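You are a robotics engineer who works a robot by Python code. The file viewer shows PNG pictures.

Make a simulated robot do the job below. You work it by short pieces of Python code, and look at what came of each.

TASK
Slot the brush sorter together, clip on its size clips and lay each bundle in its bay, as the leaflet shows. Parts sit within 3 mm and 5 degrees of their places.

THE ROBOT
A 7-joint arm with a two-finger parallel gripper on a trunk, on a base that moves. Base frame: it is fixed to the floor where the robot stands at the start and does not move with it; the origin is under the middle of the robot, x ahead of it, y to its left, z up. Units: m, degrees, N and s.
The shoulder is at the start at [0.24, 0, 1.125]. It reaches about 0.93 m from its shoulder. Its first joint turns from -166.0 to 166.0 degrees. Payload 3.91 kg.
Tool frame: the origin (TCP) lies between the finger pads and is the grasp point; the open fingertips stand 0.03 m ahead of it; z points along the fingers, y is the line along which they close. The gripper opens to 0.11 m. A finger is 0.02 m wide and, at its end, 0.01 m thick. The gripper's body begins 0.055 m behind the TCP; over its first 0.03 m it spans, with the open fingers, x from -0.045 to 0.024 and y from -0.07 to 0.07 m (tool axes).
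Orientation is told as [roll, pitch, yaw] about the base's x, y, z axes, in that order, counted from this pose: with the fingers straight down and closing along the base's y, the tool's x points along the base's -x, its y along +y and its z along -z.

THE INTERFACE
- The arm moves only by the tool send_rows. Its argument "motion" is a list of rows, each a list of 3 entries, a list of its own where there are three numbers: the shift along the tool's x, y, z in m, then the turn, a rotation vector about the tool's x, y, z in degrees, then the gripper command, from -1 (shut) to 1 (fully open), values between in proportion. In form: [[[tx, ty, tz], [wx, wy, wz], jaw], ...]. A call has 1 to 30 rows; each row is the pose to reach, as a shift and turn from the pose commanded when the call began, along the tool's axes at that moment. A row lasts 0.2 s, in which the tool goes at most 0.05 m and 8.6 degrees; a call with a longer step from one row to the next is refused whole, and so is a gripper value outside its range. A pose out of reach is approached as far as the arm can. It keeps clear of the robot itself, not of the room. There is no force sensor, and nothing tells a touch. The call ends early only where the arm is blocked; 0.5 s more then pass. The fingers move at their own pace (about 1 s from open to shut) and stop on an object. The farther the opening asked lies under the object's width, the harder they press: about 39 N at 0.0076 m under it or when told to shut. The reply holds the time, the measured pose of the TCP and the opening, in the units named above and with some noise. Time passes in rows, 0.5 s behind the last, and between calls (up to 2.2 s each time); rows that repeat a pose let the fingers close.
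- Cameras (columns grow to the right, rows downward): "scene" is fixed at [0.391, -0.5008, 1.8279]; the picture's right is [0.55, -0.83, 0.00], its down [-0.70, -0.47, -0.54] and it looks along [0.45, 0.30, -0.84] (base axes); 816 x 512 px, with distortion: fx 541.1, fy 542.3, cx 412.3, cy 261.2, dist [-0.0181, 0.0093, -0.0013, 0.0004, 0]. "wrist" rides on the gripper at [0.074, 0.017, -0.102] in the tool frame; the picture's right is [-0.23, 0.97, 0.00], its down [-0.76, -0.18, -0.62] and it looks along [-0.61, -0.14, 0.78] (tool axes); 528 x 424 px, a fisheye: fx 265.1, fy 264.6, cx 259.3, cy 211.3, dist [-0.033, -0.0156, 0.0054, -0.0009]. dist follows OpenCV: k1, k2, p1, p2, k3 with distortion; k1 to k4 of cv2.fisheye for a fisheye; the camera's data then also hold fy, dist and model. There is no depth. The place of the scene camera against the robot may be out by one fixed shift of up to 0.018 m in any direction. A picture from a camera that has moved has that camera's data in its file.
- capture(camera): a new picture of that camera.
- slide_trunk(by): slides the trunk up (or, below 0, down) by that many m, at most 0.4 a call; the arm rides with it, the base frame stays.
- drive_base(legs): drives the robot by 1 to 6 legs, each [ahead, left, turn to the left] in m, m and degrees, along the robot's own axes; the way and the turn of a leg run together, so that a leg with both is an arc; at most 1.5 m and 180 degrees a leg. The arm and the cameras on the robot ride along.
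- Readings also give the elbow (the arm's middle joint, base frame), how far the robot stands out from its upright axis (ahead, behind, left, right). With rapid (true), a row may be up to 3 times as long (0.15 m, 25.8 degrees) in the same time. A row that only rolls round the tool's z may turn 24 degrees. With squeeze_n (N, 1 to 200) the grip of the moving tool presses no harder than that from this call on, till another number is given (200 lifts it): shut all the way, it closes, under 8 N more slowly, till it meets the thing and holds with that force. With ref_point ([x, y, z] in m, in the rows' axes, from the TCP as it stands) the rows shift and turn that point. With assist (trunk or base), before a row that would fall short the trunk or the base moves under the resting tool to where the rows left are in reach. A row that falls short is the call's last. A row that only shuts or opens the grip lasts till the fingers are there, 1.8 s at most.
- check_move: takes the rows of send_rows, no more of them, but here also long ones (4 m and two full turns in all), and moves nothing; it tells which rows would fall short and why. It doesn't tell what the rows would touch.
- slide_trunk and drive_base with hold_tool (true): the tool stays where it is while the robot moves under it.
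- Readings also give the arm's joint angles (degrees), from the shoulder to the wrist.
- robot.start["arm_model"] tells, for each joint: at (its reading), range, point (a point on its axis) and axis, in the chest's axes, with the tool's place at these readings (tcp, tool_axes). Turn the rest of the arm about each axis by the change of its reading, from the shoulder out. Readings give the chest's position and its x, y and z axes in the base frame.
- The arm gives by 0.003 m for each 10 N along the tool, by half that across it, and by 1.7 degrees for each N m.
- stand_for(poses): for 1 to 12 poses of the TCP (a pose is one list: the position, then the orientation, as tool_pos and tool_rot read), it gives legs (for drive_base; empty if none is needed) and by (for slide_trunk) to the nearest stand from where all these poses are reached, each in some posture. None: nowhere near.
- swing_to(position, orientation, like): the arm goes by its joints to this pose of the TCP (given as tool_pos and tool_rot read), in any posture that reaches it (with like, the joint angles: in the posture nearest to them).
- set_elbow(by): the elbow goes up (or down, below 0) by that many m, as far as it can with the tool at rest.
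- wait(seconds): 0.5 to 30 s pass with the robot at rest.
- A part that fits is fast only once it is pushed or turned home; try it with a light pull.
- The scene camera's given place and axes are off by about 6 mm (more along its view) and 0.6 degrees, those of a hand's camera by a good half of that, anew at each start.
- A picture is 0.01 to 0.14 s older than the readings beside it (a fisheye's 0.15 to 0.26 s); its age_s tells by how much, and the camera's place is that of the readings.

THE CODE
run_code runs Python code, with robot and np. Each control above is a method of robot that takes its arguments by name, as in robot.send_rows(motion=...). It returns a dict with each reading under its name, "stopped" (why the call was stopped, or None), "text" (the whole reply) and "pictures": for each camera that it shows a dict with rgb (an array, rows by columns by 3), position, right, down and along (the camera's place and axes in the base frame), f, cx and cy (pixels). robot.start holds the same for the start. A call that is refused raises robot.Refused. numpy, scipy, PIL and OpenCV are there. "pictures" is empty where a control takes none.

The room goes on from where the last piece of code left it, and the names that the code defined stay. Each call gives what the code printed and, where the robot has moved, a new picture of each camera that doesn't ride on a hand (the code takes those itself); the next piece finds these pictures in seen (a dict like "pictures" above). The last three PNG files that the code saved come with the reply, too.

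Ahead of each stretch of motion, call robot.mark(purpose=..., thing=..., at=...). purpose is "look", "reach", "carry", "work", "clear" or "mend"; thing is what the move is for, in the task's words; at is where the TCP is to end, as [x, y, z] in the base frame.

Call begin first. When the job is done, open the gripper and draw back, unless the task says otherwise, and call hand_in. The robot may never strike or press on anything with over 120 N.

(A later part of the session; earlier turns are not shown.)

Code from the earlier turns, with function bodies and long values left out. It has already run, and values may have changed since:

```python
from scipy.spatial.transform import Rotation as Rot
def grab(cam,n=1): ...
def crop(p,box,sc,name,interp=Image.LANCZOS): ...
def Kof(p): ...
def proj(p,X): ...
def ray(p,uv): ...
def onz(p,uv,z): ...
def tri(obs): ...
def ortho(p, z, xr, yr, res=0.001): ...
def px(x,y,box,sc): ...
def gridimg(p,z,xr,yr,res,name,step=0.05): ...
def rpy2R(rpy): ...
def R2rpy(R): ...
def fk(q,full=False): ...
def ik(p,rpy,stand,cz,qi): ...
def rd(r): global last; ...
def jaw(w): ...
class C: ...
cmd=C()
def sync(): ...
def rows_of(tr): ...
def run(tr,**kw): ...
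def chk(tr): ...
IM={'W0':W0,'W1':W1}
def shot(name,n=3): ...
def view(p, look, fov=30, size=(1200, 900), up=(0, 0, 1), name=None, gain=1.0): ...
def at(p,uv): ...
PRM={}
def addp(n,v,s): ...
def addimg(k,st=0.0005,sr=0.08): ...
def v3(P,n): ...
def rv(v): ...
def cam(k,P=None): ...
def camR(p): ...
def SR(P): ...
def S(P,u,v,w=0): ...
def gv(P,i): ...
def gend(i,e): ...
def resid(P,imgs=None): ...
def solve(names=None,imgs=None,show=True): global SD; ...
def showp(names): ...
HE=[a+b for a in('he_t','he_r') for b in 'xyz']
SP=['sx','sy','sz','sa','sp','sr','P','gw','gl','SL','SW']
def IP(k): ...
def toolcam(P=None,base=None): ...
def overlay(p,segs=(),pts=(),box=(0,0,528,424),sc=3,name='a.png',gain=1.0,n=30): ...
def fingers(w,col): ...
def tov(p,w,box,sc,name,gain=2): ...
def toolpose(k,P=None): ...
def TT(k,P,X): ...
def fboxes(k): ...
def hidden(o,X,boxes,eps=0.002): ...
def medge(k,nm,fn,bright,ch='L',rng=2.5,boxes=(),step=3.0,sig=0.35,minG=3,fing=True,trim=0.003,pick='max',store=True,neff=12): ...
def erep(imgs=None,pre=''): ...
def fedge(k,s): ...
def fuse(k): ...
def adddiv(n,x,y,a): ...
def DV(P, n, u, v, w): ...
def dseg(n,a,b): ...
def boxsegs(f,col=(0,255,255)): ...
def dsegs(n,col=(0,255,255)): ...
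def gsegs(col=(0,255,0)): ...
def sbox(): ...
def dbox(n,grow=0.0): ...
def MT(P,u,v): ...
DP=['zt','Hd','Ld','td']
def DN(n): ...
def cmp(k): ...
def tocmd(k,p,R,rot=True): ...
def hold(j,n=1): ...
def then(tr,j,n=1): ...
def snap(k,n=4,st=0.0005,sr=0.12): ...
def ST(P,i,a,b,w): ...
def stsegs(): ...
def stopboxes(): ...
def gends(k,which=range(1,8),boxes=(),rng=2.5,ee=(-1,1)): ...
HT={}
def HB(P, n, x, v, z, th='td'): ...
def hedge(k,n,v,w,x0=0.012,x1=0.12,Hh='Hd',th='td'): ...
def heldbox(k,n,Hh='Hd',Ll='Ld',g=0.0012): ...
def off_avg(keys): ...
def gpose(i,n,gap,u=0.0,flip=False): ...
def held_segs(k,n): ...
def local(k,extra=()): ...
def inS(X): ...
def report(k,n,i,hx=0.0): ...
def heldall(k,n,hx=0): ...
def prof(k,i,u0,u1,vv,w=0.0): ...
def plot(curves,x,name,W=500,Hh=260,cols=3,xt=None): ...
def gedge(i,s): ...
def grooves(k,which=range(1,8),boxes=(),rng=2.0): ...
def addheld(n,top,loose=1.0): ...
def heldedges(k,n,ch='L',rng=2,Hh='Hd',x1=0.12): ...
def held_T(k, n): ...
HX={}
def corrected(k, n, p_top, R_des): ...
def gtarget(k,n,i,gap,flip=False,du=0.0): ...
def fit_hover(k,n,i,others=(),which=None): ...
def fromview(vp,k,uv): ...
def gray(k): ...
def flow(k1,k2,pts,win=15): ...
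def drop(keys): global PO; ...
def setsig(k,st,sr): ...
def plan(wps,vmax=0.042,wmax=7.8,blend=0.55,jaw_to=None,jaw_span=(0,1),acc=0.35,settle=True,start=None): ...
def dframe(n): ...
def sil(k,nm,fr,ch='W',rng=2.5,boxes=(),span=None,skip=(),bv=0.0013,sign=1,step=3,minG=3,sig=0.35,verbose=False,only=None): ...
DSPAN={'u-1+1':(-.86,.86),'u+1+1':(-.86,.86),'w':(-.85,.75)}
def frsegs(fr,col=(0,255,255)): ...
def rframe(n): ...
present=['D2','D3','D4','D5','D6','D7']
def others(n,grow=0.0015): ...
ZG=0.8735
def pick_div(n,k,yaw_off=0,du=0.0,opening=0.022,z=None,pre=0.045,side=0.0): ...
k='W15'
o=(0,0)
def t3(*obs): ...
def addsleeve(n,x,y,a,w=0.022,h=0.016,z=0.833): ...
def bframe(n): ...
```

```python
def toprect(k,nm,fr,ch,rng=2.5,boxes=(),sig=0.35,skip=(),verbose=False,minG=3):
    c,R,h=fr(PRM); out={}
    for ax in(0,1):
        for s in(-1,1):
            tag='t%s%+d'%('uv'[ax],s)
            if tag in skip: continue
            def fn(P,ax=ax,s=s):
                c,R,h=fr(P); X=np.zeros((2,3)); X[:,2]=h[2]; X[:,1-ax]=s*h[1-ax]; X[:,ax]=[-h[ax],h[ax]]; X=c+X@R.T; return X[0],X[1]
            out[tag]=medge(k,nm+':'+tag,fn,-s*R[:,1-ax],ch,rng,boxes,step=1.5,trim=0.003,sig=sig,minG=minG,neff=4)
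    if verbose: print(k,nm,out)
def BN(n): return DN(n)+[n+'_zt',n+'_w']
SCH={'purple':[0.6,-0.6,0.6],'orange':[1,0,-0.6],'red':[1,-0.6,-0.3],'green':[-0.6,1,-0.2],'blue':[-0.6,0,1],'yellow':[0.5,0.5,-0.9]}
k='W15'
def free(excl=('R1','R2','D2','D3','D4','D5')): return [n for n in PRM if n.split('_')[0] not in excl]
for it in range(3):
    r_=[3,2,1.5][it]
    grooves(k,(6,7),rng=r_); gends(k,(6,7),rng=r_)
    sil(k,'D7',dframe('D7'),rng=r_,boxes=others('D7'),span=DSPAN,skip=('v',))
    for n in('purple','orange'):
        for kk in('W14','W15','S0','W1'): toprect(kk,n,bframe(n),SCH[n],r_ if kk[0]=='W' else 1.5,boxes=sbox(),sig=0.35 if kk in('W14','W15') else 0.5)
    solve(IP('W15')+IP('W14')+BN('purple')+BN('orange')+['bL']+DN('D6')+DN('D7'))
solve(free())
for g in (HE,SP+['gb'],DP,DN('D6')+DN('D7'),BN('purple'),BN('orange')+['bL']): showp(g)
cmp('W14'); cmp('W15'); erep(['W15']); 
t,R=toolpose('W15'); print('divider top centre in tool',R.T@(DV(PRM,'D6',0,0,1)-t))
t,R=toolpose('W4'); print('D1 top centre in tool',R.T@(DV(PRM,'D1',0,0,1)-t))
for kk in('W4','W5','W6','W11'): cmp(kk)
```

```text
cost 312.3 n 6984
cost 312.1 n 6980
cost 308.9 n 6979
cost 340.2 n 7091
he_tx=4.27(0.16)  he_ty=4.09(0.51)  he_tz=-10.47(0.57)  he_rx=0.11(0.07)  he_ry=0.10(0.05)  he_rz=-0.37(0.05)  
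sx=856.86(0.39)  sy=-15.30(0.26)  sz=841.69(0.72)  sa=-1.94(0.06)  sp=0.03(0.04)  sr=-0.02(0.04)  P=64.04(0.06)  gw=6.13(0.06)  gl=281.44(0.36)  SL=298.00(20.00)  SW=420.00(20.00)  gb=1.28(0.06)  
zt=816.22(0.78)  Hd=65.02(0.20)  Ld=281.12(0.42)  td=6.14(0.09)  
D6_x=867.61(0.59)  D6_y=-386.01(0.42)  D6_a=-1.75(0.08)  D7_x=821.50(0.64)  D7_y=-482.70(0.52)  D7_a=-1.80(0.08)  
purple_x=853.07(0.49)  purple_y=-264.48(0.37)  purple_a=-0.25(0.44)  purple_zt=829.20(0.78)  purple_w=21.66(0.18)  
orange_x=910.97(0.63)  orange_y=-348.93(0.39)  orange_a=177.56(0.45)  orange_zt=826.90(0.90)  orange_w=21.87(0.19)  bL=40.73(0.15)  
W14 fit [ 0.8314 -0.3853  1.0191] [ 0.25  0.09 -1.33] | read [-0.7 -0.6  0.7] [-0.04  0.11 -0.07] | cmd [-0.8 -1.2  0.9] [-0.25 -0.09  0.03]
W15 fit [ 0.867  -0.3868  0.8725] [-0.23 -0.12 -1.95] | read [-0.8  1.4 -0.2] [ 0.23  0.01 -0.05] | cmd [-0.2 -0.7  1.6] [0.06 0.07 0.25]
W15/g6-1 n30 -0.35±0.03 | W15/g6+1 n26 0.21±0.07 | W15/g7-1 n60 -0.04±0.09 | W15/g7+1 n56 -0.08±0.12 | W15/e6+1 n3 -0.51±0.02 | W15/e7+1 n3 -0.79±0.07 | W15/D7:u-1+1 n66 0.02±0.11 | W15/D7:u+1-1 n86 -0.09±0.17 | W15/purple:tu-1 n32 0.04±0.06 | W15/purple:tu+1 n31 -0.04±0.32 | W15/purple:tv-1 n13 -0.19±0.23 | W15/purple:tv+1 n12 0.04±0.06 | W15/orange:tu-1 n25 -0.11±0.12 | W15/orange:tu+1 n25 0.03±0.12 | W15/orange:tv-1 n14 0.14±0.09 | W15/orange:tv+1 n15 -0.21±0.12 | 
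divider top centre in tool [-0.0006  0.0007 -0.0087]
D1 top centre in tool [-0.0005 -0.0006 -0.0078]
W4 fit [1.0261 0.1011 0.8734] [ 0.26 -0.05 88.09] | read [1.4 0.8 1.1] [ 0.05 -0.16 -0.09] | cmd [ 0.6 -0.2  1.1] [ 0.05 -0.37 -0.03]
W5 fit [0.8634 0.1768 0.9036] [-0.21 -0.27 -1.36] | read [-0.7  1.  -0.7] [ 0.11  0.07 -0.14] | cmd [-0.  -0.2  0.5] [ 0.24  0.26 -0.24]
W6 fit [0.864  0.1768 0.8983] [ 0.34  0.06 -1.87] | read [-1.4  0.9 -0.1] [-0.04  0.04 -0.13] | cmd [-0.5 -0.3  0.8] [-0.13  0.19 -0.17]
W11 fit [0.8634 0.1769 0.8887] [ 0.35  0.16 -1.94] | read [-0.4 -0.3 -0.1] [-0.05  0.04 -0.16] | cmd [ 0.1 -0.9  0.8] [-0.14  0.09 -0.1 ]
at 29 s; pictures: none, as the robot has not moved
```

```python
def hedge(k,n,v,w,x0=0.012,x1=0.12,Hh='Hd',th='td'):
    return lambda P:tuple(TT(k,P,[HB(P,n,x,v,HT[n]+(0.0013 if w else P[Hh]-0.0013),th) for x in(x0,x1)]))
def grasped(k,n,hn):
    t,R=toolpose(k); loc=R.T@(DV(PRM,n,0,0,1)-t); addheld(hn,loc[2],0.7); HX[hn]=loc[0]; print('held',loc)
    if n in present: present.remove(n)
def hover_pose(i,hn,gap,keys,flip=False):
    dp,dR=off_avg(keys); R=SR(PRM)@rpy2R([0,0,180 if flip else 0])
    p=S(PRM,0,gv(PRM,i),gap+PRM['Hd'])-R@[HX[hn],0,HT[hn]]
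    return p+dp,dR@R
grasped('W15','D6','H2')
p,R=hover_pose(2,'H2',0.002,['W5','W6']); print(p,R2rpy(R))
robot.mark(purpose='carry',thing='divider',at=[float(a) for a in p])
tr=plan([(np.r_[cmd.p[:2],0.94],cmd.R,0.03),(np.r_[p[:2],0.94],R),(p,R,0.018)])
run(tr)
k='W16'; snap(k)
def instframe(i): return lambda P:(S(P,0,gv(P,i),P['Hd']/2-0.0133),SR(P),np.array([P['Ld'],P['td'],P['Hd']])/2)
inst=[1]
def instboxes(g=0.002): return [(c,R,h+g) for c,R,h in [instframe(i)(PRM) for i in inst]]
def fit_hover(k,n,i,which=None,sg=None):
    hb=[heldbox(k,n)]+instboxes(); which=[j for j in range(1,8) if j!=i and j not in inst] if which is None else which
    for it in range(3):
        grooves(k,which,hb,rng=3 if it==0 else 2); gends(k,which,hb,rng=3 if it==0 else 2)
        r_=heldedges(k,n,x1=min(0.12,HX[n]+0.12))
        if it>0: r2=medge(k,'own',gedge(i,1),SR(PRM)@[0,1,0],'L',1.5,[heldbox(k,n,g=0.0008)]+instboxes(),store=False)
        local(k,[n+'_hy',n+'_h_a',n+'_h_l'])
    print(r_,'own',r2); cmp(k); erep([k]); showp([n+'_hy',n+'_h_a',n+'_h_l']); report(k,n,i,HX.get(n,0))
def heldbox(k,n,Hh='Hd',Ll='Ld',g=0.0012):
    t,R=toolpose(k); return (t+R@[HX.get(n,0),0,HT[n]+PRM[Hh]/2],R,np.array([PRM[Ll]/2,PRM['td']/2+g,PRM[Hh]/2]))
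fit_hover(k,'H2',2)
overlay(cam(k),held_segs(k,'H2')+gsegs()+stsegs()+frsegs(instframe(1),(255,0,255)),name='a.png',gain=1.3)
```

```text
held [-0.0006  0.0007 -0.0087]
[0.8604 0.1125 0.9006] [ 0.0278  0.2581 -2.1473]
t 33.1 stop None pos [0.8588, 0.1128, 0.9008] rot [0.1, 0.2, -1.9] w 0.0053 q [-103.7, 95.3, 94.8, 125.2, 88.5, 83.2, 161.1] base [0.3238, -0.1486, 0.3] chest z 1.117
   rows 21 err mm [-1.6  0.3  0.2] deg [ 0.07 -0.06  0.25]
((62, 0.05, 0.07), (44, 0.04, 0.09)) own (49, 0.94, 0.09)
W16 fit [0.8603 0.1132 0.9   ] [ 0.16  0.11 -1.87] | read [-1.5 -0.4  0.8] [-0.06  0.1  -0.03] | cmd [ 0.1 -0.7  0.6] [-0.13  0.16 -0.27]
W16/g3-1 n71 -0.08±0.14 | W16/g3+1 n73 0.02±0.18 | W16/g4-1 n72 0.04±0.38 | W16/g4+1 n77 0.15±0.10 | W16/g5-1 n62 -0.10±0.08 | W16/g5+1 n64 0.11±0.05 | W16/g6-1 n50 -0.08±0.10 | W16/g6+1 n51 -0.02±0.04 | W16/g7-1 n36 0.09±0.11 | W16/g7+1 n38 -0.32±0.05 | W16/e4-1 n4 -0.64±0.14 | W16/Htb n62 0.05±0.07 | W16/Hbf n44 -0.04±0.08 | 
H2_hy=0.07(0.07)  H2_h_a=0.02(0.06)  H2_h_l=-0.17(0.07)  
bottom end [140.1    0.73   1.86]
bottom end [-141.02    0.49    2.22]
top mid [-0.38  0.59 67.06]
at 33 s; pictures: scene, a.png
```

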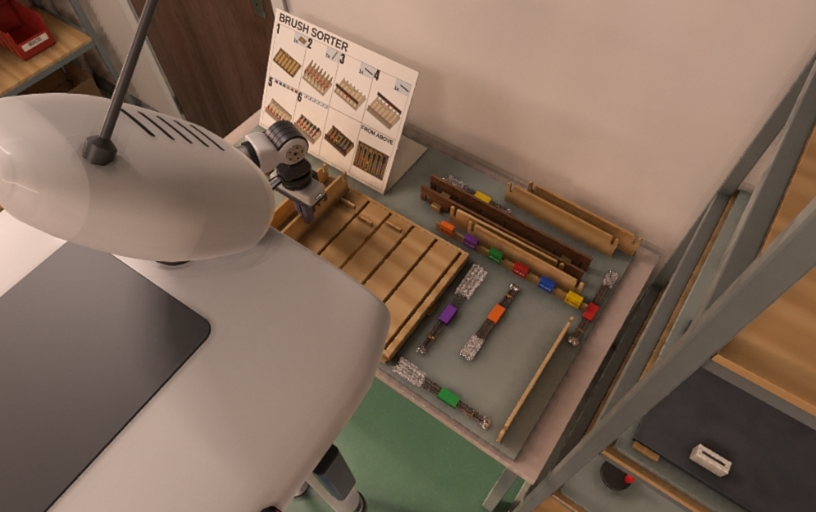

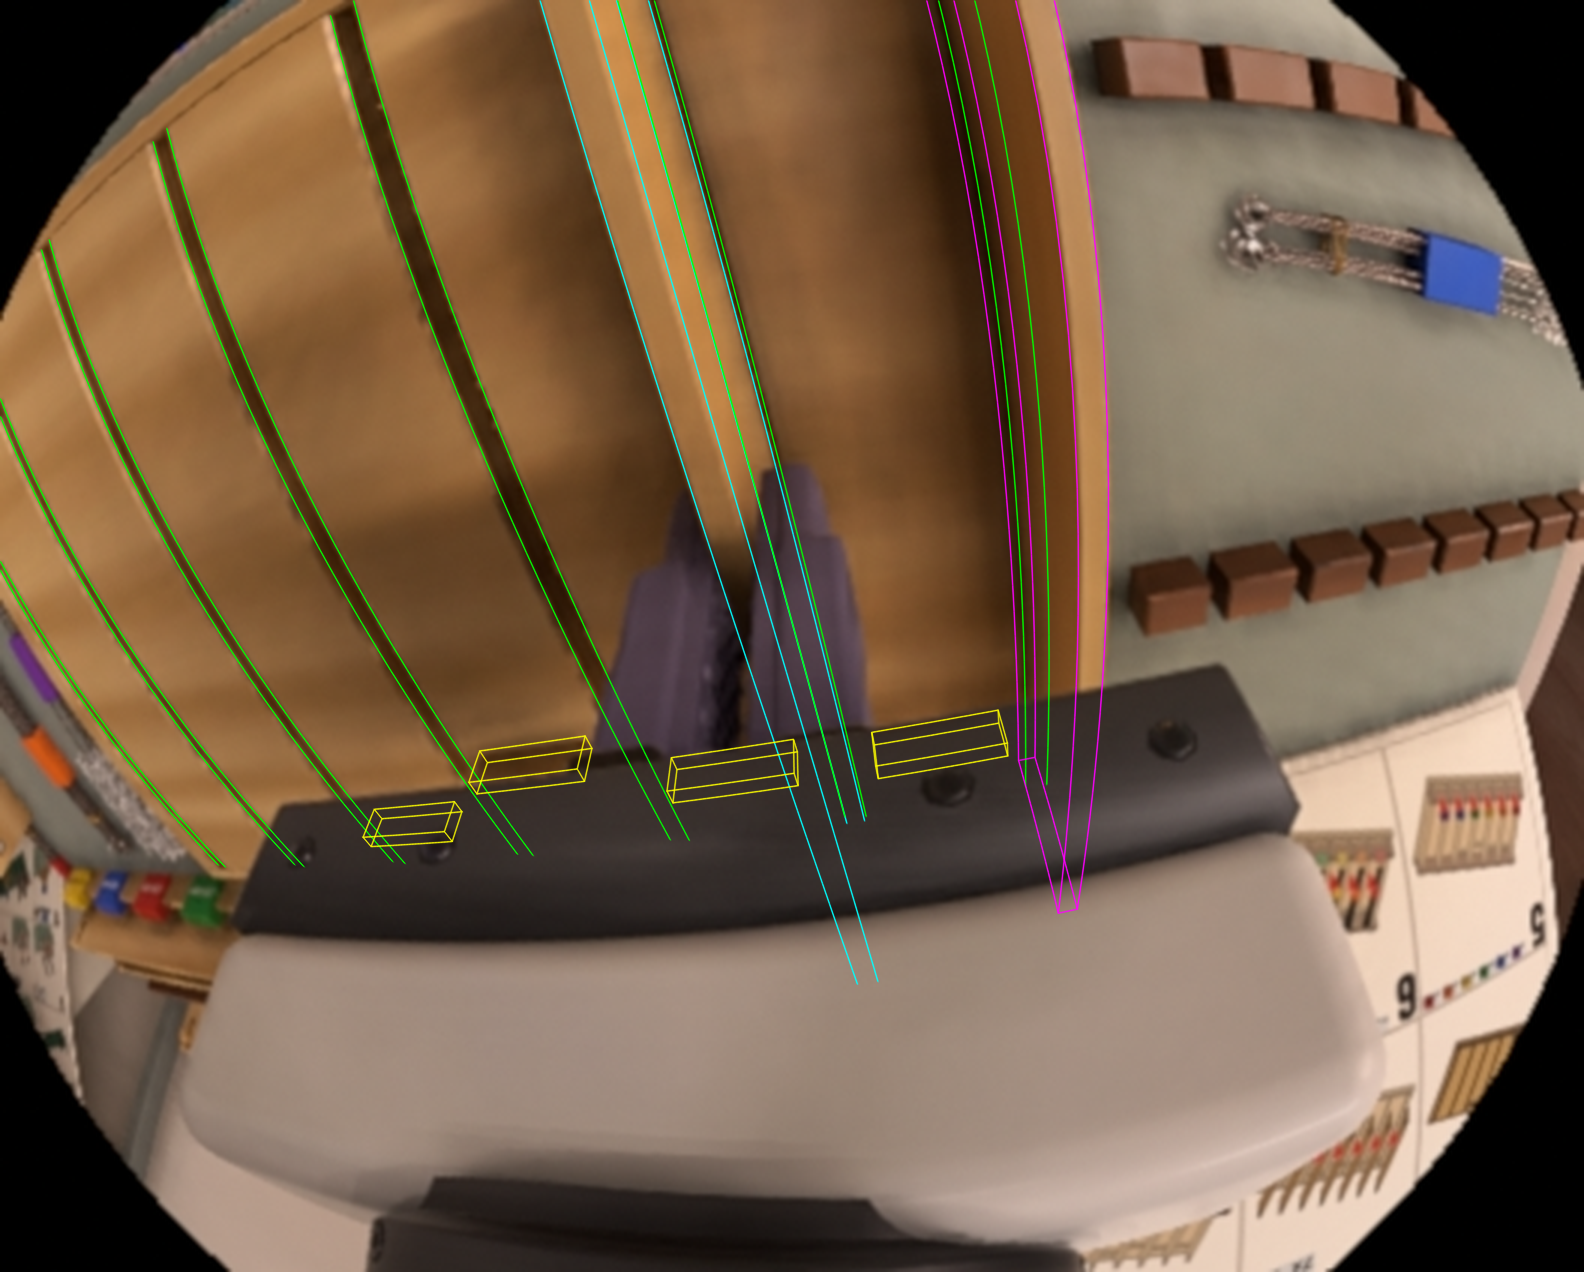

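```python
GD=0.0133
def insert(k,hn,i,flip=False,dv=0.0,du=0.0,over=0.0025):
    p,R=corrected(k,hn,S(PRM,du,gv(PRM,i)+dv,PRM['Hd']),SR(PRM)@rpy2R([0,0,180 if flip else 0]))
    print('correction mm',((p-cmd.p)*1000).round(2),'deg',Rot.from_matrix(R@cmd.R.T).as_rotvec(degrees=True).round(2))
    z0=last['tool_pos'][2]+(p[2]-cmd.p[2])
    robot.mark(purpose='work',thing='divider',at=[float(a) for a in p-[0,0,GD]])
    ds=[-0.001,0.001,0.004,0.008,0.012,GD+over-0.001,GD+over]
    r=run([(p-[0,0,d],R,-1) for d in ds])
    depth=z0-r['tool_pos'][2]; print('depth mm',round(depth*1000,1))
    return depth
def release(w=0.026,relax=0.002):
    robot.mark(purpose='clear',thing='divider',at=[float(a) for a in cmd.p+[0,0,0.05]])
    p=cmd.p+[0,0,relax]
    return [(p,cmd.R,cmd.j),(p,cmd.R,jaw(w))]
d=insert('W16','H2',2,dv=0.00015)
if d>0.0115:
    inst.append(2)
    tr=release(); st=tr[-1]
    tgt=np.array([PRM['D7_x']-0.035,PRM['D7_y'],1.0])
    run(tr)
    robot.mark(purpose='reach',thing='divider',at=[float(a) for a in tgt])
    tr=plan([(cmd.p+[0,0,0.05],cmd.R,0.03),(tgt,[0,0,-1.6])]); chk(tr)
```

```text
correction mm [ 0.37 -0.45 -2.04] deg [-0.02 -0.07 -0.05]
t 34.7 stop None pos [0.8609, 0.1132, 0.8839] rot [0.1, 0.1, -1.9] w 0.0053 q [-103.4, 94.2, 96.8, 125.0, 90.5, 82.0, 160.8] base [0.3238, -0.1486, 0.3] chest z 1.1172
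   rows 7 err mm [0.1 1.2 1.1] deg [ 0.09 -0.08  0.3 ]
depth mm 14.9
t 35.6 stop None pos [0.8609, 0.1132, 0.8838] rot [0.1, 0.0, -2.5] w 0.0266 q [-103.4, 94.3, 96.8, 125.1, 90.5, 82.0, 161.2] base [0.3238, -0.1486, 0.3] chest z 1.1169
   rows 2 err mm [ 0.1  1.2 -1. ] deg [ 0.09 -0.18 -0.3 ]
would fall short: row 9, 10, 11, 12 (row 9: joint 4 at its end (1 is at the shoulder); short by 0.031 m and 0.0 degrees; another posture of the arm reaches the last pose; with assist the robot looks for a place from which the rows are in reach)
at 36 s; pictures: scene
```

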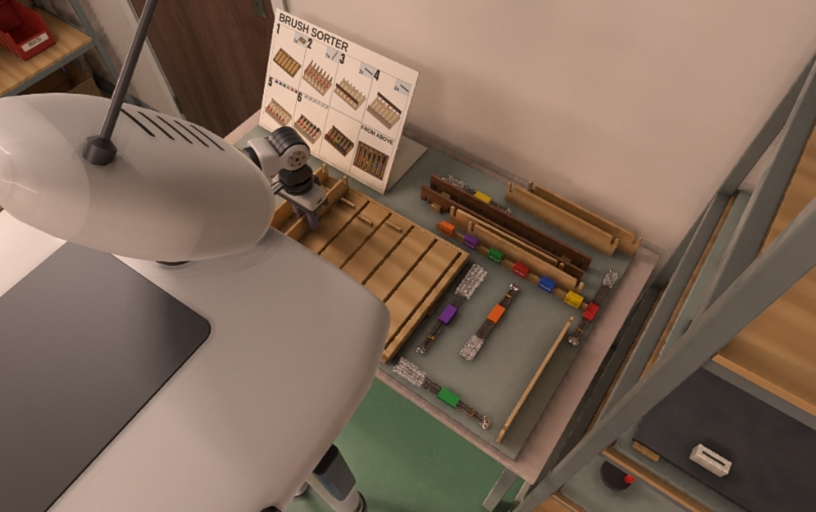

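```python
def grasp_pose(n,keys,yaw_off=0,du=0.0,z=None,side=0.0):
    g=DV(PRM,n,du/(PRM['Ld']/2),0,1); g[2]=ZG if z is None else z
    a=PRM[n+'_a']; g=g+side*np.array([-np.sin(a),np.cos(a),0]); dp,dR=off_avg(keys)
    return g+dp,dR@rpy2R([0,0,np.degrees(a)+yaw_off])
pc,Rc_=grasp_pose('D7',['W14','W15']); print(pc,R2rpy(Rc_))
robot.mark(purpose='reach',thing='divider',at=[float(x) for x in pc])
tr=plan([(cmd.p+[0,0,0.058],cmd.R,0.032),([0.86,-0.2,0.945],Rc_),(pc+[0,0,0.065],Rc_),(pc,Rc_,0.025)],settle=False)
res=robot.check_move(motion=rows_of(tr))['text']; print(len(tr),res)
if res.startswith('every'):
    run(then(tr,-1))
    k='W17'; snap(k)
    overlay(cam(k),gsegs()+dsegs('D7')+frsegs(bframe('purple'))+frsegs(bframe('orange')),name='a.png',gain=1.3)
```

```text
[ 0.821  -0.4836  0.8748] [-0.0941 -0.0135 -1.659 ]
21 every row is in reach
t 41.1 stop None pos [0.8196, -0.4828, 0.8736] rot [-0.1, 0.0, -1.5] w 0.0057 q [-5.5, 97.7, 101.6, 119.9, 89.0, 76.1, 68.4] base [0.3238, -0.1486, 0.3] chest z 1.1237
   rows 22 err mm [-1.4  0.8 -1.2] deg [-0.01  0.01  0.16]
at 41 s; pictures: scene, a.png
```

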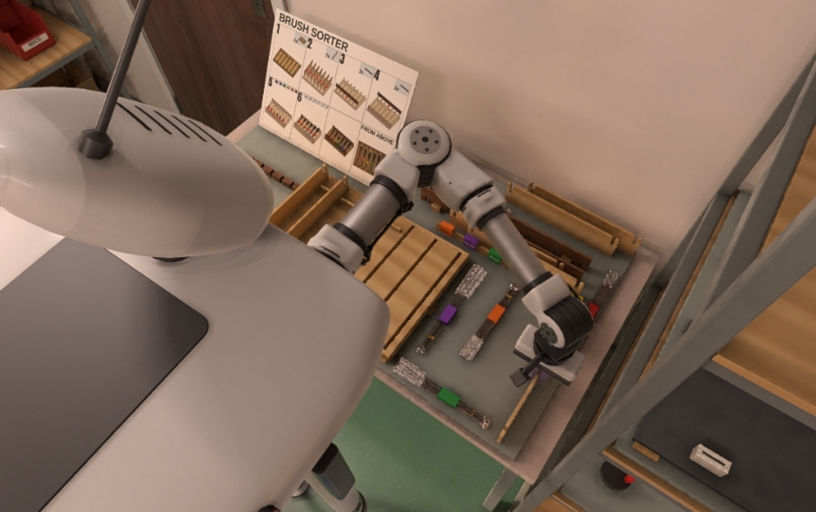

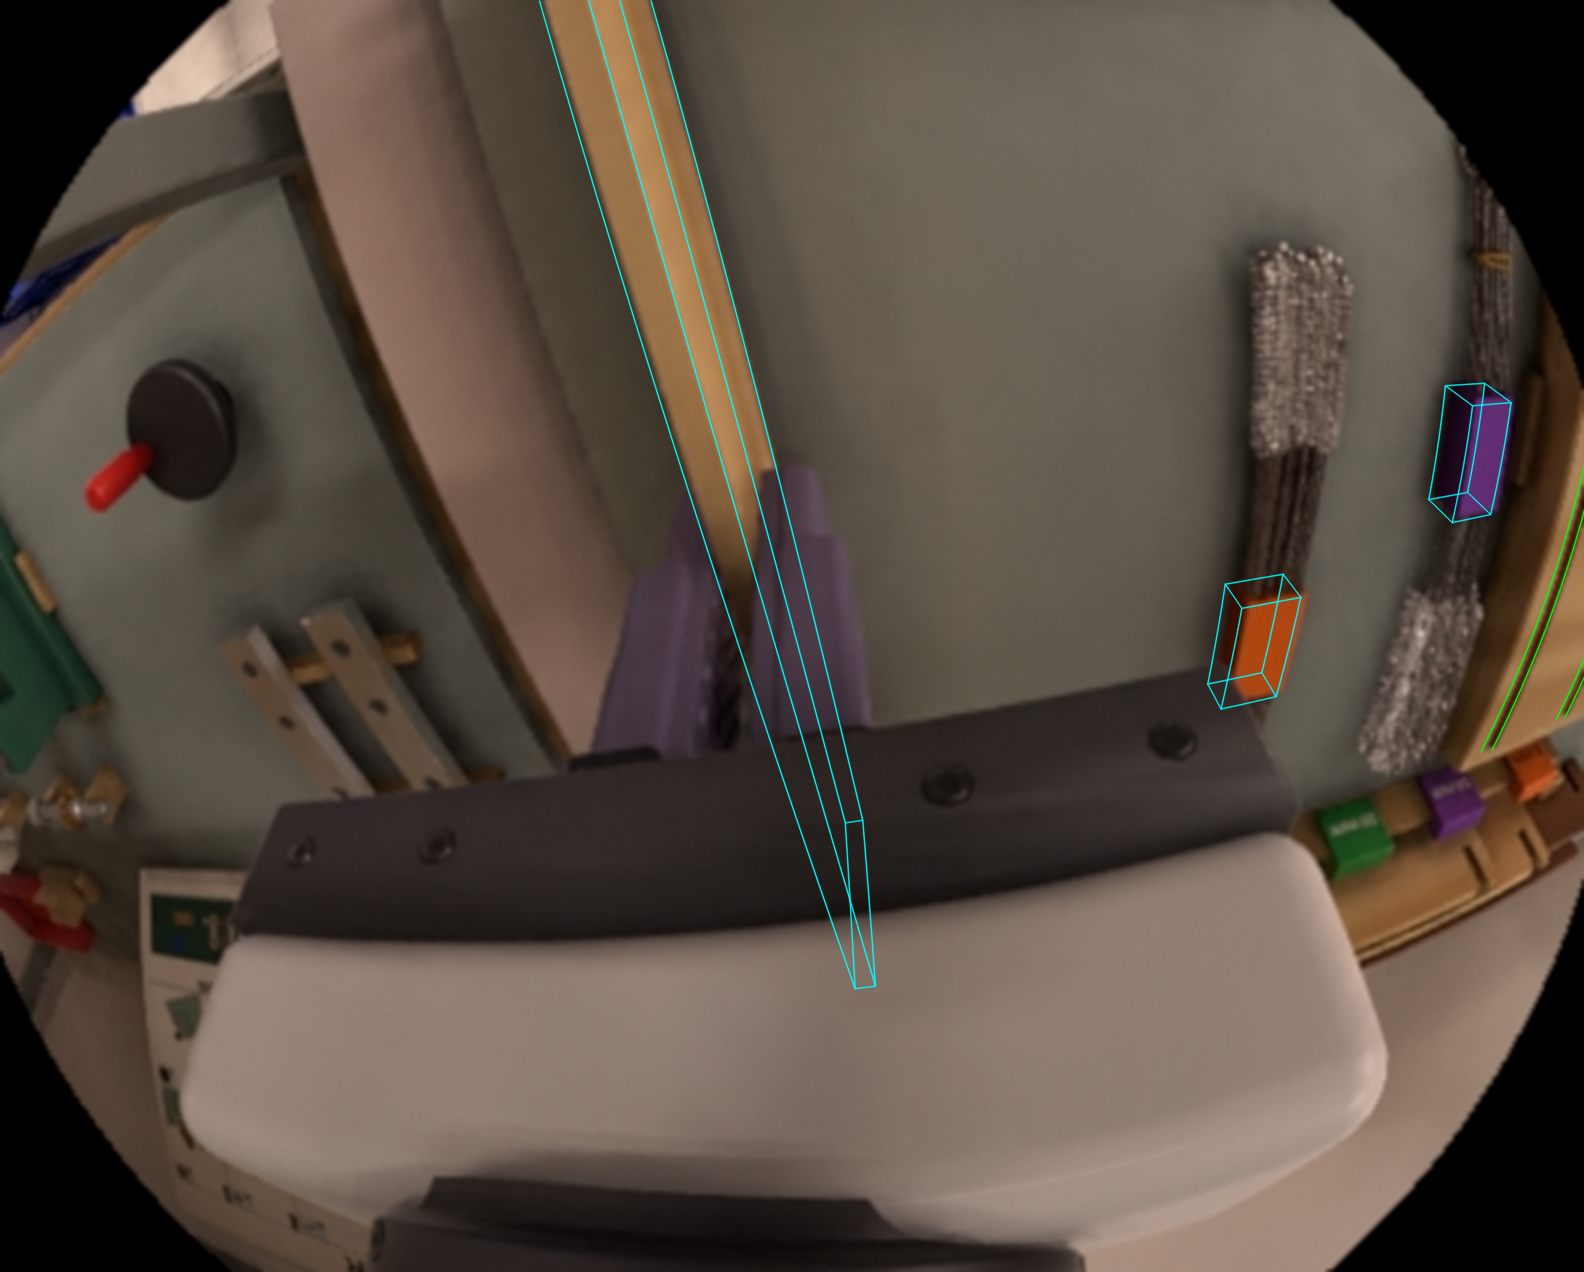

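```python
k='W17'
def matR(P): return (MT(P,0,1),MT(P,0.7,1))
for it in range(3):
    r_=[3,2,1.5][it]
    grooves(k,(7,),rng=r_); gends(k,(7,),rng=r_)
    for n in('purple','orange'): toprect(k,n,bframe(n),SCH[n],r_,sig=0.4)
    for kk in('W14','W17','S0'): print(medge(kk,'matR',matR,[0,-1,0],[1,-1,0],r_+1 if kk!='S0' else 1.5,boxes=[dframe('D7')(PRM)] ,step=5,minG=1.2),end=' ')
    solve(IP(k)+['mW','m_a','m_y'],imgs=[k,'W14','S0','W1','W2'])
solve(free())
for g in (HE,SP+['gb'],DP,DN('D7')): showp(g)
for kk in('W14','W15','W16','W17'): cmp(kk)
erep([k]); t,R=toolpose(k); print(R.T@(DV(PRM,'D7',0,0,1)-t))
```

```text
(37, 0.56, 0.52) (27, -0.56, 0.51) (12, 1.4, 0.13) cost 236.2 n 3334
(37, -0.34, 0.51) (24, -0.07, 0.47) (33, 0.87, 0.28) cost 247.8 n 3351
(37, -0.45, 0.47) (25, -0.07, 0.46) (31, 0.81, 0.32) cost 248.5 n 3351
cost 400.0 n 8039
he_tx=4.35(0.15)  he_ty=4.34(0.47)  he_tz=-10.42(0.53)  he_rx=0.12(0.06)  he_ry=0.08(0.05)  he_rz=-0.37(0.04)  
sx=856.63(0.37)  sy=-15.13(0.23)  sz=841.98(0.66)  sa=-1.95(0.05)  sp=0.05(0.04)  sr=-0.02(0.04)  P=63.99(0.05)  gw=6.11(0.06)  gl=281.26(0.34)  SL=298.00(20.00)  SW=420.00(20.00)  gb=1.28(0.05)  
zt=816.34(0.72)  Hd=65.12(0.19)  Ld=280.83(0.39)  td=6.08(0.09)  
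D7_x=821.25(0.59)  D7_y=-482.07(0.43)  D7_a=-1.75(0.07)  
W14 fit [ 0.8312 -0.3847  1.019 ] [ 0.23  0.13 -1.31] | read [-0.5 -1.2  0.8] [-0.03  0.07 -0.09] | cmd [-0.6 -1.7  1. ] [-0.24 -0.12  0.01]
W15 fit [ 0.8667 -0.3863  0.8724] [-0.2  -0.1  -1.91] | read [-0.5  0.9 -0.1] [ 0.2  -0.01 -0.09] | cmd [ 0.1 -1.1  1.7] [0.03 0.04 0.21]
W16 fit [0.8601 0.1133 0.9   ] [ 0.16  0.13 -1.88] | read [-1.3 -0.5  0.8] [-0.06  0.07 -0.02] | cmd [ 0.3 -0.8  0.6] [-0.13  0.13 -0.27]
W17 fit [ 0.8201 -0.4835  0.8741] [-0.16 -0.05 -1.68] | read [-0.5  0.7 -0.5] [0.06 0.05 0.18] | cmd [ 0.9 -0.1  0.7] [0.06 0.04 0.02]
W17/g7-1 n25 -0.38±0.03 | W17/g7+1 n20 0.46±0.08 | W17/e7+1 n2 -0.12±0.05 | W17/purple:tu-1 n23 0.12±0.16 | W17/purple:tu+1 n22 -0.07±0.27 | W17/purple:tv-1 n7 -0.39±0.15 | W17/purple:tv+1 n7 0.24±0.06 | W17/orange:tu-1 n12 0.07±0.11 | W17/orange:tu+1 n8 -0.04±0.04 | W17/orange:tv+1 n10 -0.05±0.11 | W17/matR n25 -0.06±0.45 | 
[-0.0012  0.0015 -0.0074]
at 41 s; pictures: none, as the robot has not moved
```

```python
grasped('W17','D7','H3')
p,R=hover_pose(3,'H3',0.002,['W16']); print(p,R2rpy(R))
robot.mark(purpose='carry',thing='divider',at=[float(a) for a in p])
tr=plan([(np.r_[cmd.p[:2],0.94],cmd.R,0.03),([0.855,-0.25,0.94],R),(np.r_[p[:2],0.94],R),(p,R,0.018)])
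res=robot.check_move(motion=rows_of(tr))['text']; print(len(tr),res)
def heldframe(k,n,Hh='Hd',Ll='Ld'):
    def f(P):
        t,R=toolpose(k,P); o=np.array(HB(P,n,HX.get(n,0.0),0,HT[n]+P[Hh]/2)); Rh=rv([-P[n+'_h_l'],0,P[n+'_h_a']])
        return t+R@o,R@Rh@np.diag([-1.,1,-1]),np.array([P[Ll],P['td'],P[Hh]])/2
    return f
def scene_ends(k,hn,name='c.png'):
    ks='S_'+k; IM[ks]=grab('scene',4); c=cam(ks); out=[]
    frs=[('held',heldframe(k,hn))]+[('g%d'%i,instframe(i)) for i in inst[-2:]]
    for nm,fr in frs:
        c_,R_,h_=fr(PRM); e=1 if (R_[:,0]@SR(PRM)[:,0])>0 else -1
        fn=lambda P:(c_+R_@[e*h_[0],-e*(h_[1]-0.0013),-0.2*h_[2]],c_+R_@[e*h_[0],-e*(h_[1]-0.0013),0.8*h_[2]])
        r_=medge(ks,'x',fn,-e*R_[:,0],'W',1.5,step=1.5,store=False,minG=1.5)
        a=proj(c,[c_+R_@[e*h_[0],0,0],c_+R_@[e*h_[0]+e*0.001,0,0],c_+R_@[e*h_[0],0,0.001]]); tg=a[2]-a[0]; tg/=np.linalg.norm(tg); s_=abs(np.cross(tg,a[1]-a[0]))
        out.append((nm,None if r_ is None else (r_[0],round(-r_[1]/s_,2),round(r_[2]/s_,2))))
    print('far end, mm beyond the model:',out)
    c_,R_,h_=heldframe(k,hn)(PRM); uv=proj(c,S(PRM,0.13,inS(c_)[1],0.03))[0].astype(int)
    overlay(c,sum([frsegs(f) for _,f in frs],[]),box=(uv[0]-45,uv[1]-35,uv[0]+35,uv[1]+35),sc=12,name=name)
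if res.startswith('every'):
    run(tr); k='W18'; snap(k); fit_hover(k,'H3',3); scene_ends(k,'H3')
    overlay(cam(k),held_segs(k,'H3')+gsegs()+stsegs(),box=(0,0,400,290),name='a.png',gain=1.3)
```

```text
held [-0.0012  0.0015 -0.0074]
[0.858  0.0481 0.9023] [-0.1514  0.1756 -2.2169]
21 every row is in reach
t 45.4 stop None pos [0.8575, 0.0473, 0.902] rot [-0.1, 0.2, -2.2] w 0.0056 q [-99.8, 96.4, 95.3, 132.7, 88.7, 81.9, 150.0] base [0.3238, -0.1486, 0.3] chest z 1.1207
   rows 21 err mm [-0.5 -0.8 -0.3] deg [0.05 0.02 0.02]
((61, 0.01, 0.07), (44, 0.02, 0.07)) own (48, 0.18, 0.25)
W18 fit [0.8583 0.0486 0.9021] [-0.17  0.12 -2.1 ] | read [-0.8 -1.3 -0.1] [ 0.07  0.08 -0.1 ] | cmd [-0.3 -0.4  0.2] [ 0.02  0.06 -0.12]
W18/g4-1 n64 0.06±0.18 | W18/g4+1 n72 -0.05±0.22 | W18/g5-1 n77 -0.05±0.49 | W18/g5+1 n78 0.11±0.09 | W18/g6-1 n64 -0.19±0.11 | W18/g6+1 n66 0.05±0.05 | W18/g7-1 n51 -0.13±0.12 | W18/g7+1 n53 -0.08±0.03 | W18/e5-1 n4 -0.32±0.05 | W18/Htb n61 0.01±0.07 | W18/Hbf n44 -0.01±0.06 | 
H3_hy=0.06(0.07)  H3_h_a=0.03(0.06)  H3_h_l=-0.06(0.07)  
bottom end [140.94  -0.88   2.28]
bottom end [-139.89   -0.02    2.6 ]
top mid [ 0.6  -0.2  67.56]
far end, mm beyond the model: [('held', (6, np.float64(-1.08), np.float64(0.64))), ('g1', None), ('g2', (6, np.float64(0.23), np.float64(0.92)))]
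at 45 s; pictures: scene, c.png, a.png
```

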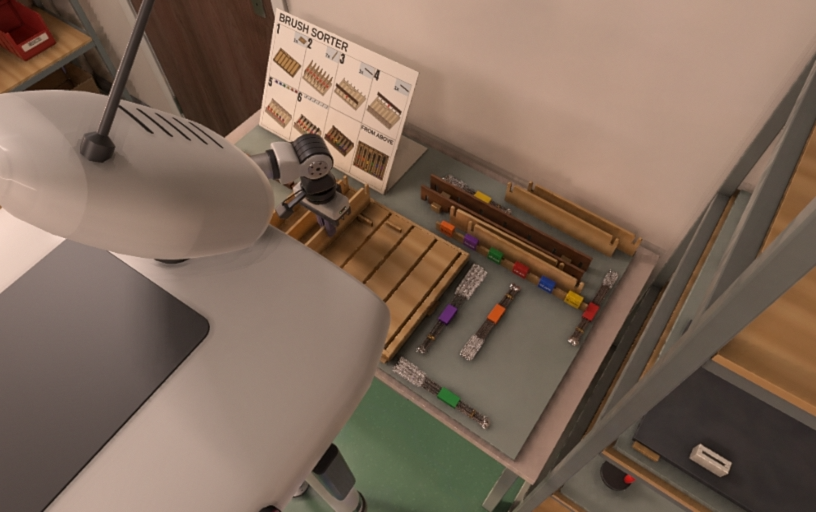

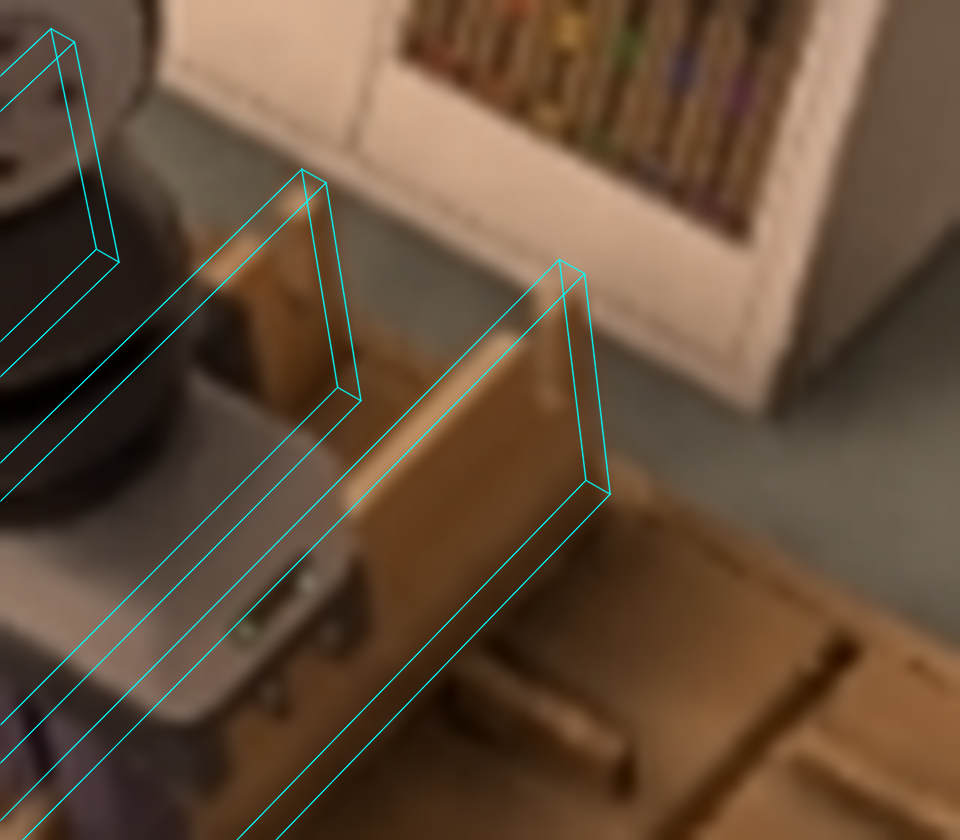

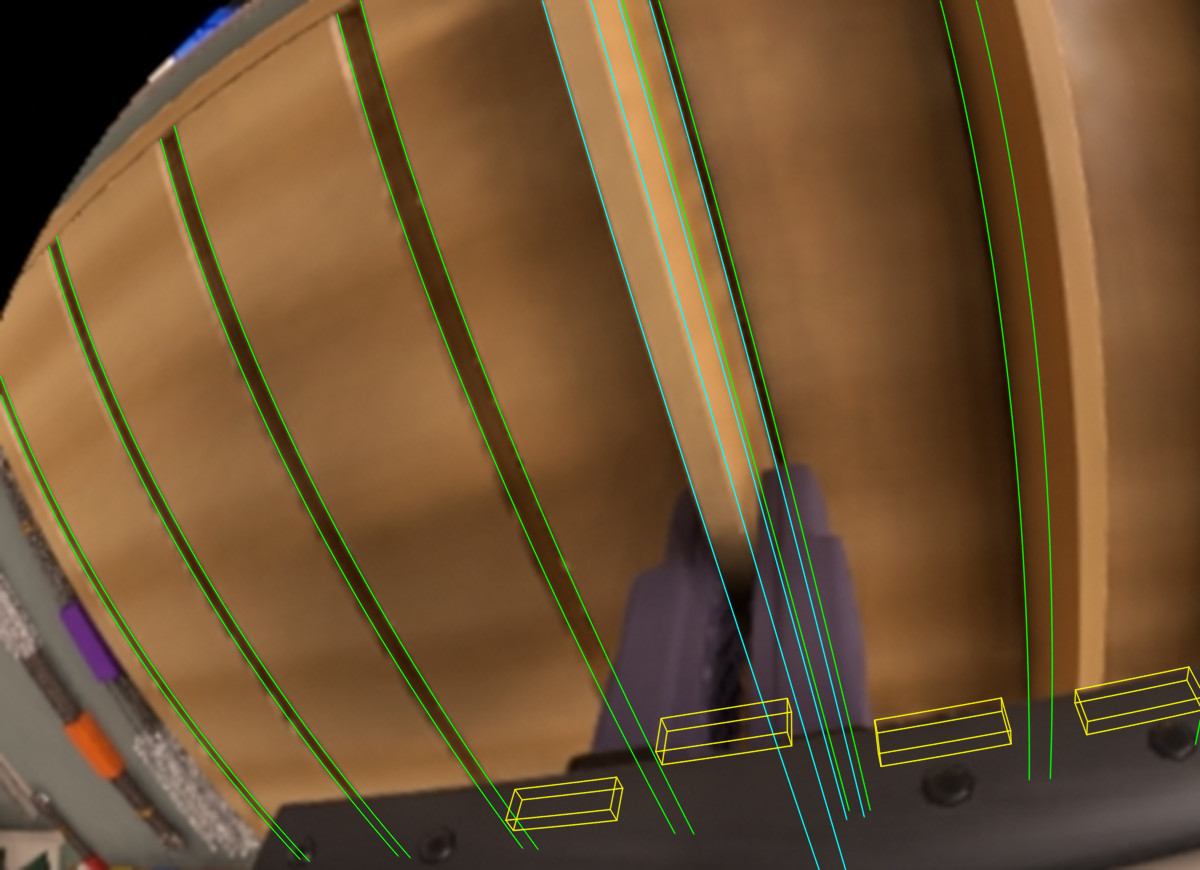

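```python
d=insert('W18','H3',3,du=0.0004,over=0.003)
# meanwhile: fit the dividers and rails at the back from the pictures at hand
if d>0.0115: inst.append(3)
c0=cam('S0')
for n in('D2','D3','D4','D5'): PRM[n+'_x']-=0.002
sg=sum([dsegs(n) for n in('D2','D3','D4','D5')],[])+frsegs(rframe('R1'),(255,255,0))+frsegs(rframe('R2'),(255,255,0))
overlay(c0,sg,box=(400,150,660,340),sc=6,name='a.png')
overlay(cam('W15'),sg,box=(420,230,528,325),sc=10,name='b.png',gain=1.4)
overlay(cam('W2'),sg,box=(0,125,130,250),sc=8,name='c.png',gain=1.4)
```

```text
correction mm [-0.19  0.23 -2.44] deg [ 0.21 -0.07  0.18]
t 47.0 stop None pos [0.8577, 0.0483, 0.8868] rot [0.0, 0.0, -2.0] w 0.0057 q [-99.5, 95.4, 97.7, 132.5, 91.1, 80.7, 149.6] base [0.3238, -0.1486, 0.3] chest z 1.1209
   rows 7 err mm [-0.1 -0.1  3.2] deg [-0.06 -0.11  0.04]
depth mm 12.8
at 47 s; pictures: scene, a.png, b.png, c.png
```

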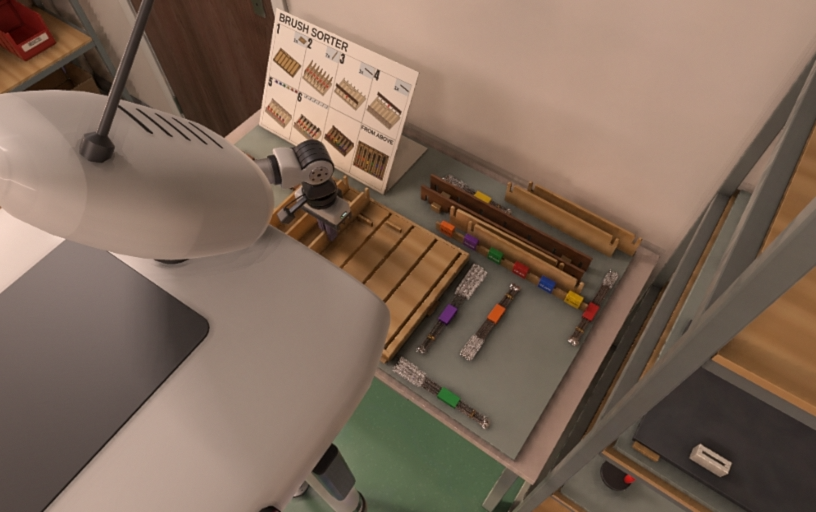

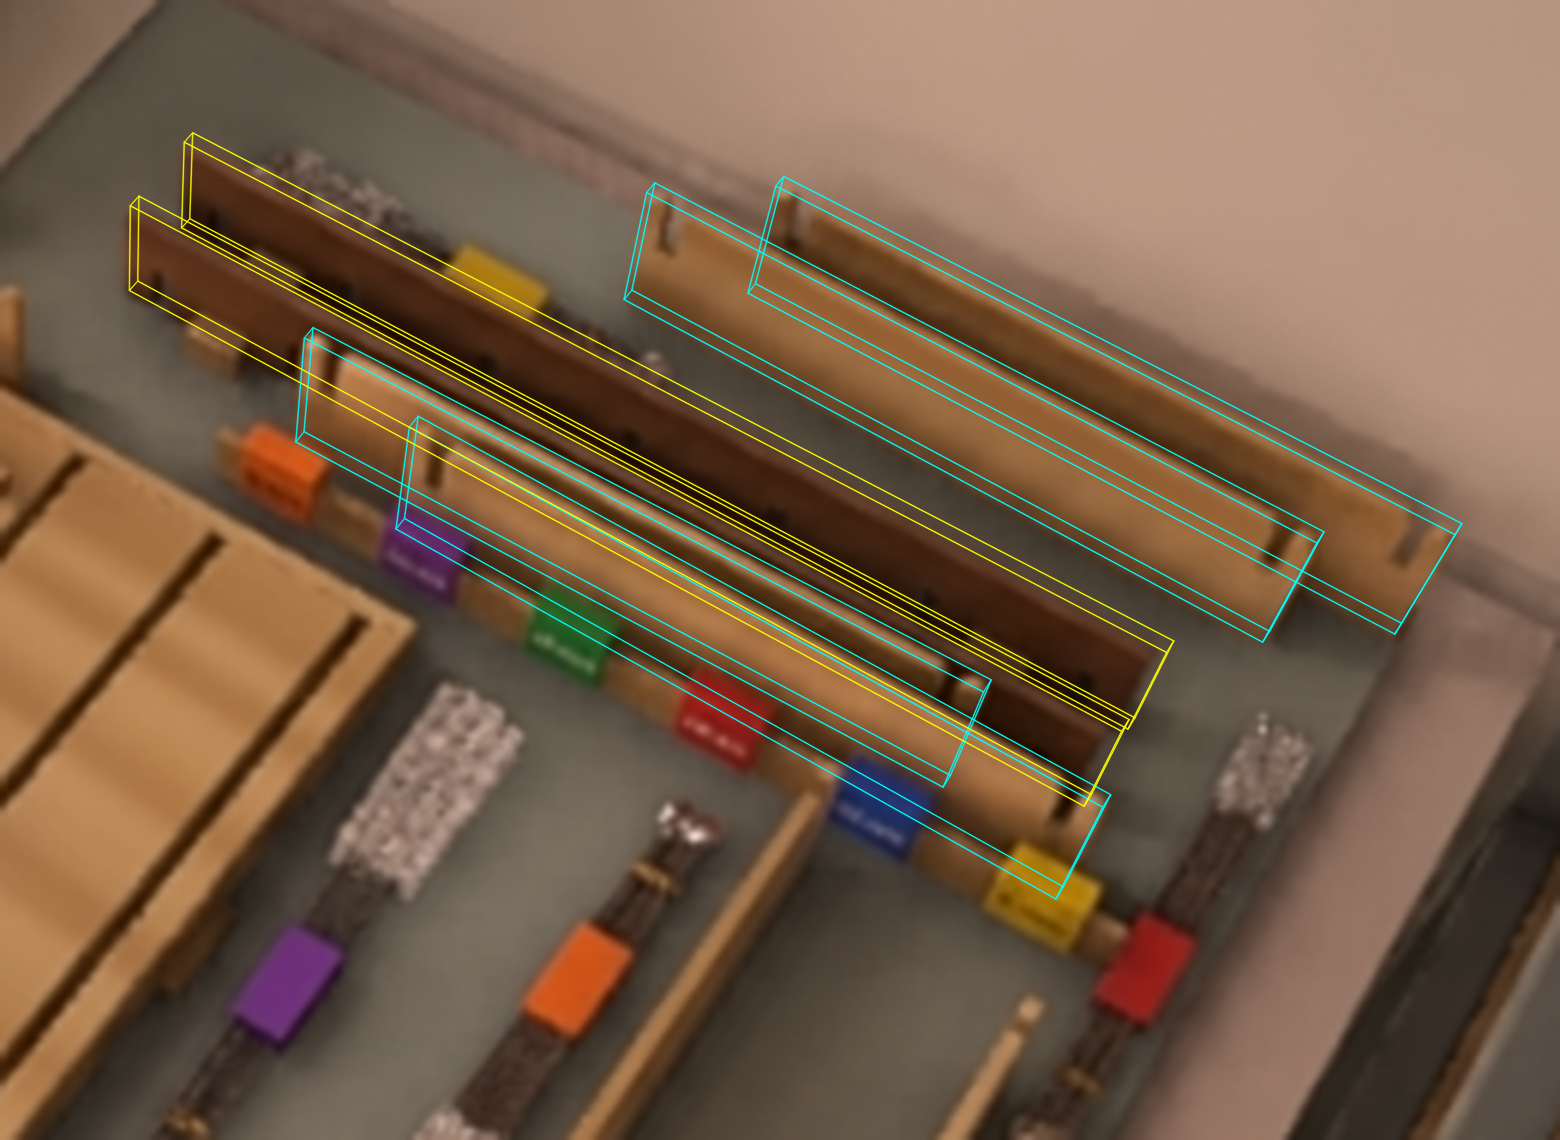

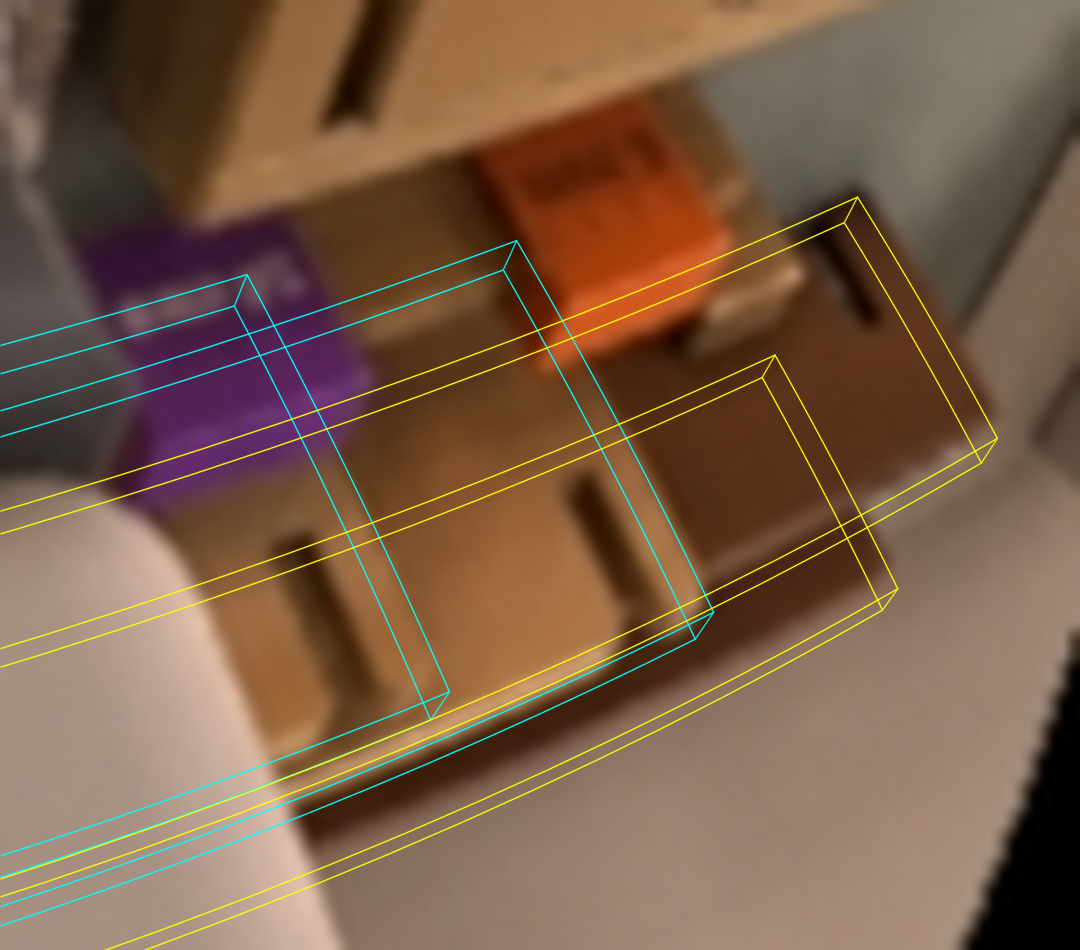

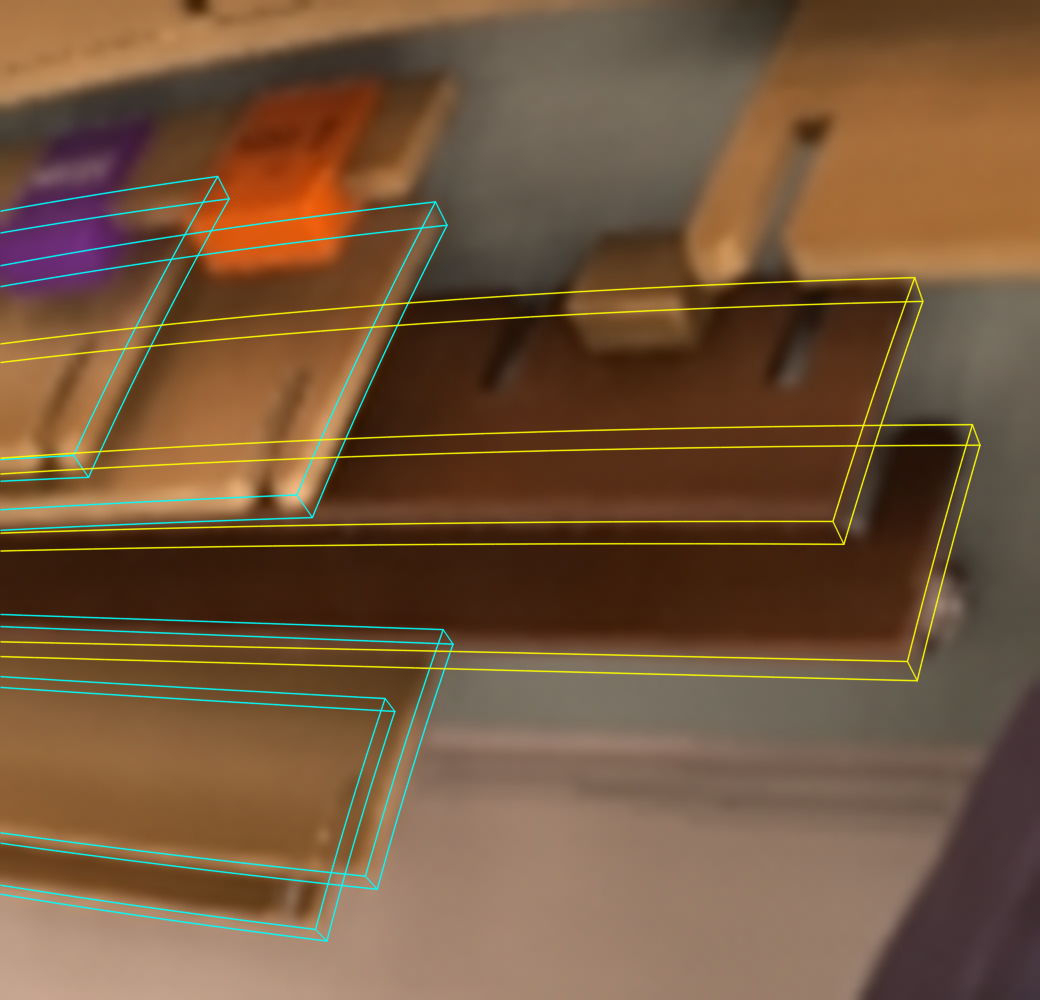

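```python
run(release(0.022,0.0025))
tgt=np.array([1.042,-0.425,0.975])
robot.mark(purpose='reach',thing='divider',at=[float(a) for a in tgt])
tr=plan([(cmd.p+[0,0,0.055],cmd.R,0.032),(tgt,[0,0,88])])
res=robot.check_move(motion=rows_of(tr))['text']; print(len(tr),res)
addp('Hr',0.049,0.003); addp('Lr',0.422,0.004)
for n,x,y in(('R1',1.0855,-0.2535),('R2',1.125,-0.2535)): adddiv(n,x,y,88.1)
if res.startswith('every'):
    run(tr); k='W19'; snap(k)
    sg=sum([dsegs(n) for n in('D2','D3','D4','D5')],[])+frsegs(rframe('R1'),(255,255,0))+frsegs(rframe('R2'),(255,255,0))
    overlay(cam(k),sg+gsegs(),name='a.png',gain=1.3); crop(IM[k],(0,0,528,424),3,'b.png')
```

```text
t 47.7 stop None pos [0.8577, 0.0481, 0.8868] rot [0.1, 0.0, -2.0] w 0.0223 q [-99.5, 95.4, 97.7, 132.6, 91.2, 80.7, 149.5] base [0.3238, -0.1486, 0.3] chest z 1.1207
   rows 2 err mm [-0.1 -0.3  0.7] deg [ 0.04 -0.11  0.04]
18 every row is in reach
t 51.6 stop None pos [1.0405, -0.4253, 0.9741] rot [0.3, -0.3, 88.1] w 0.0223 q [-15.0, 107.2, 98.5, 91.3, 72.6, 81.8, 18.3] base [0.3238, -0.1486, 0.3] chest z 1.1207
   rows 18 err mm [-1.5 -0.3 -0.9] deg [ 0.3 -0.3  0.1]
at 52 s; pictures: scene, a.png, b.png
```

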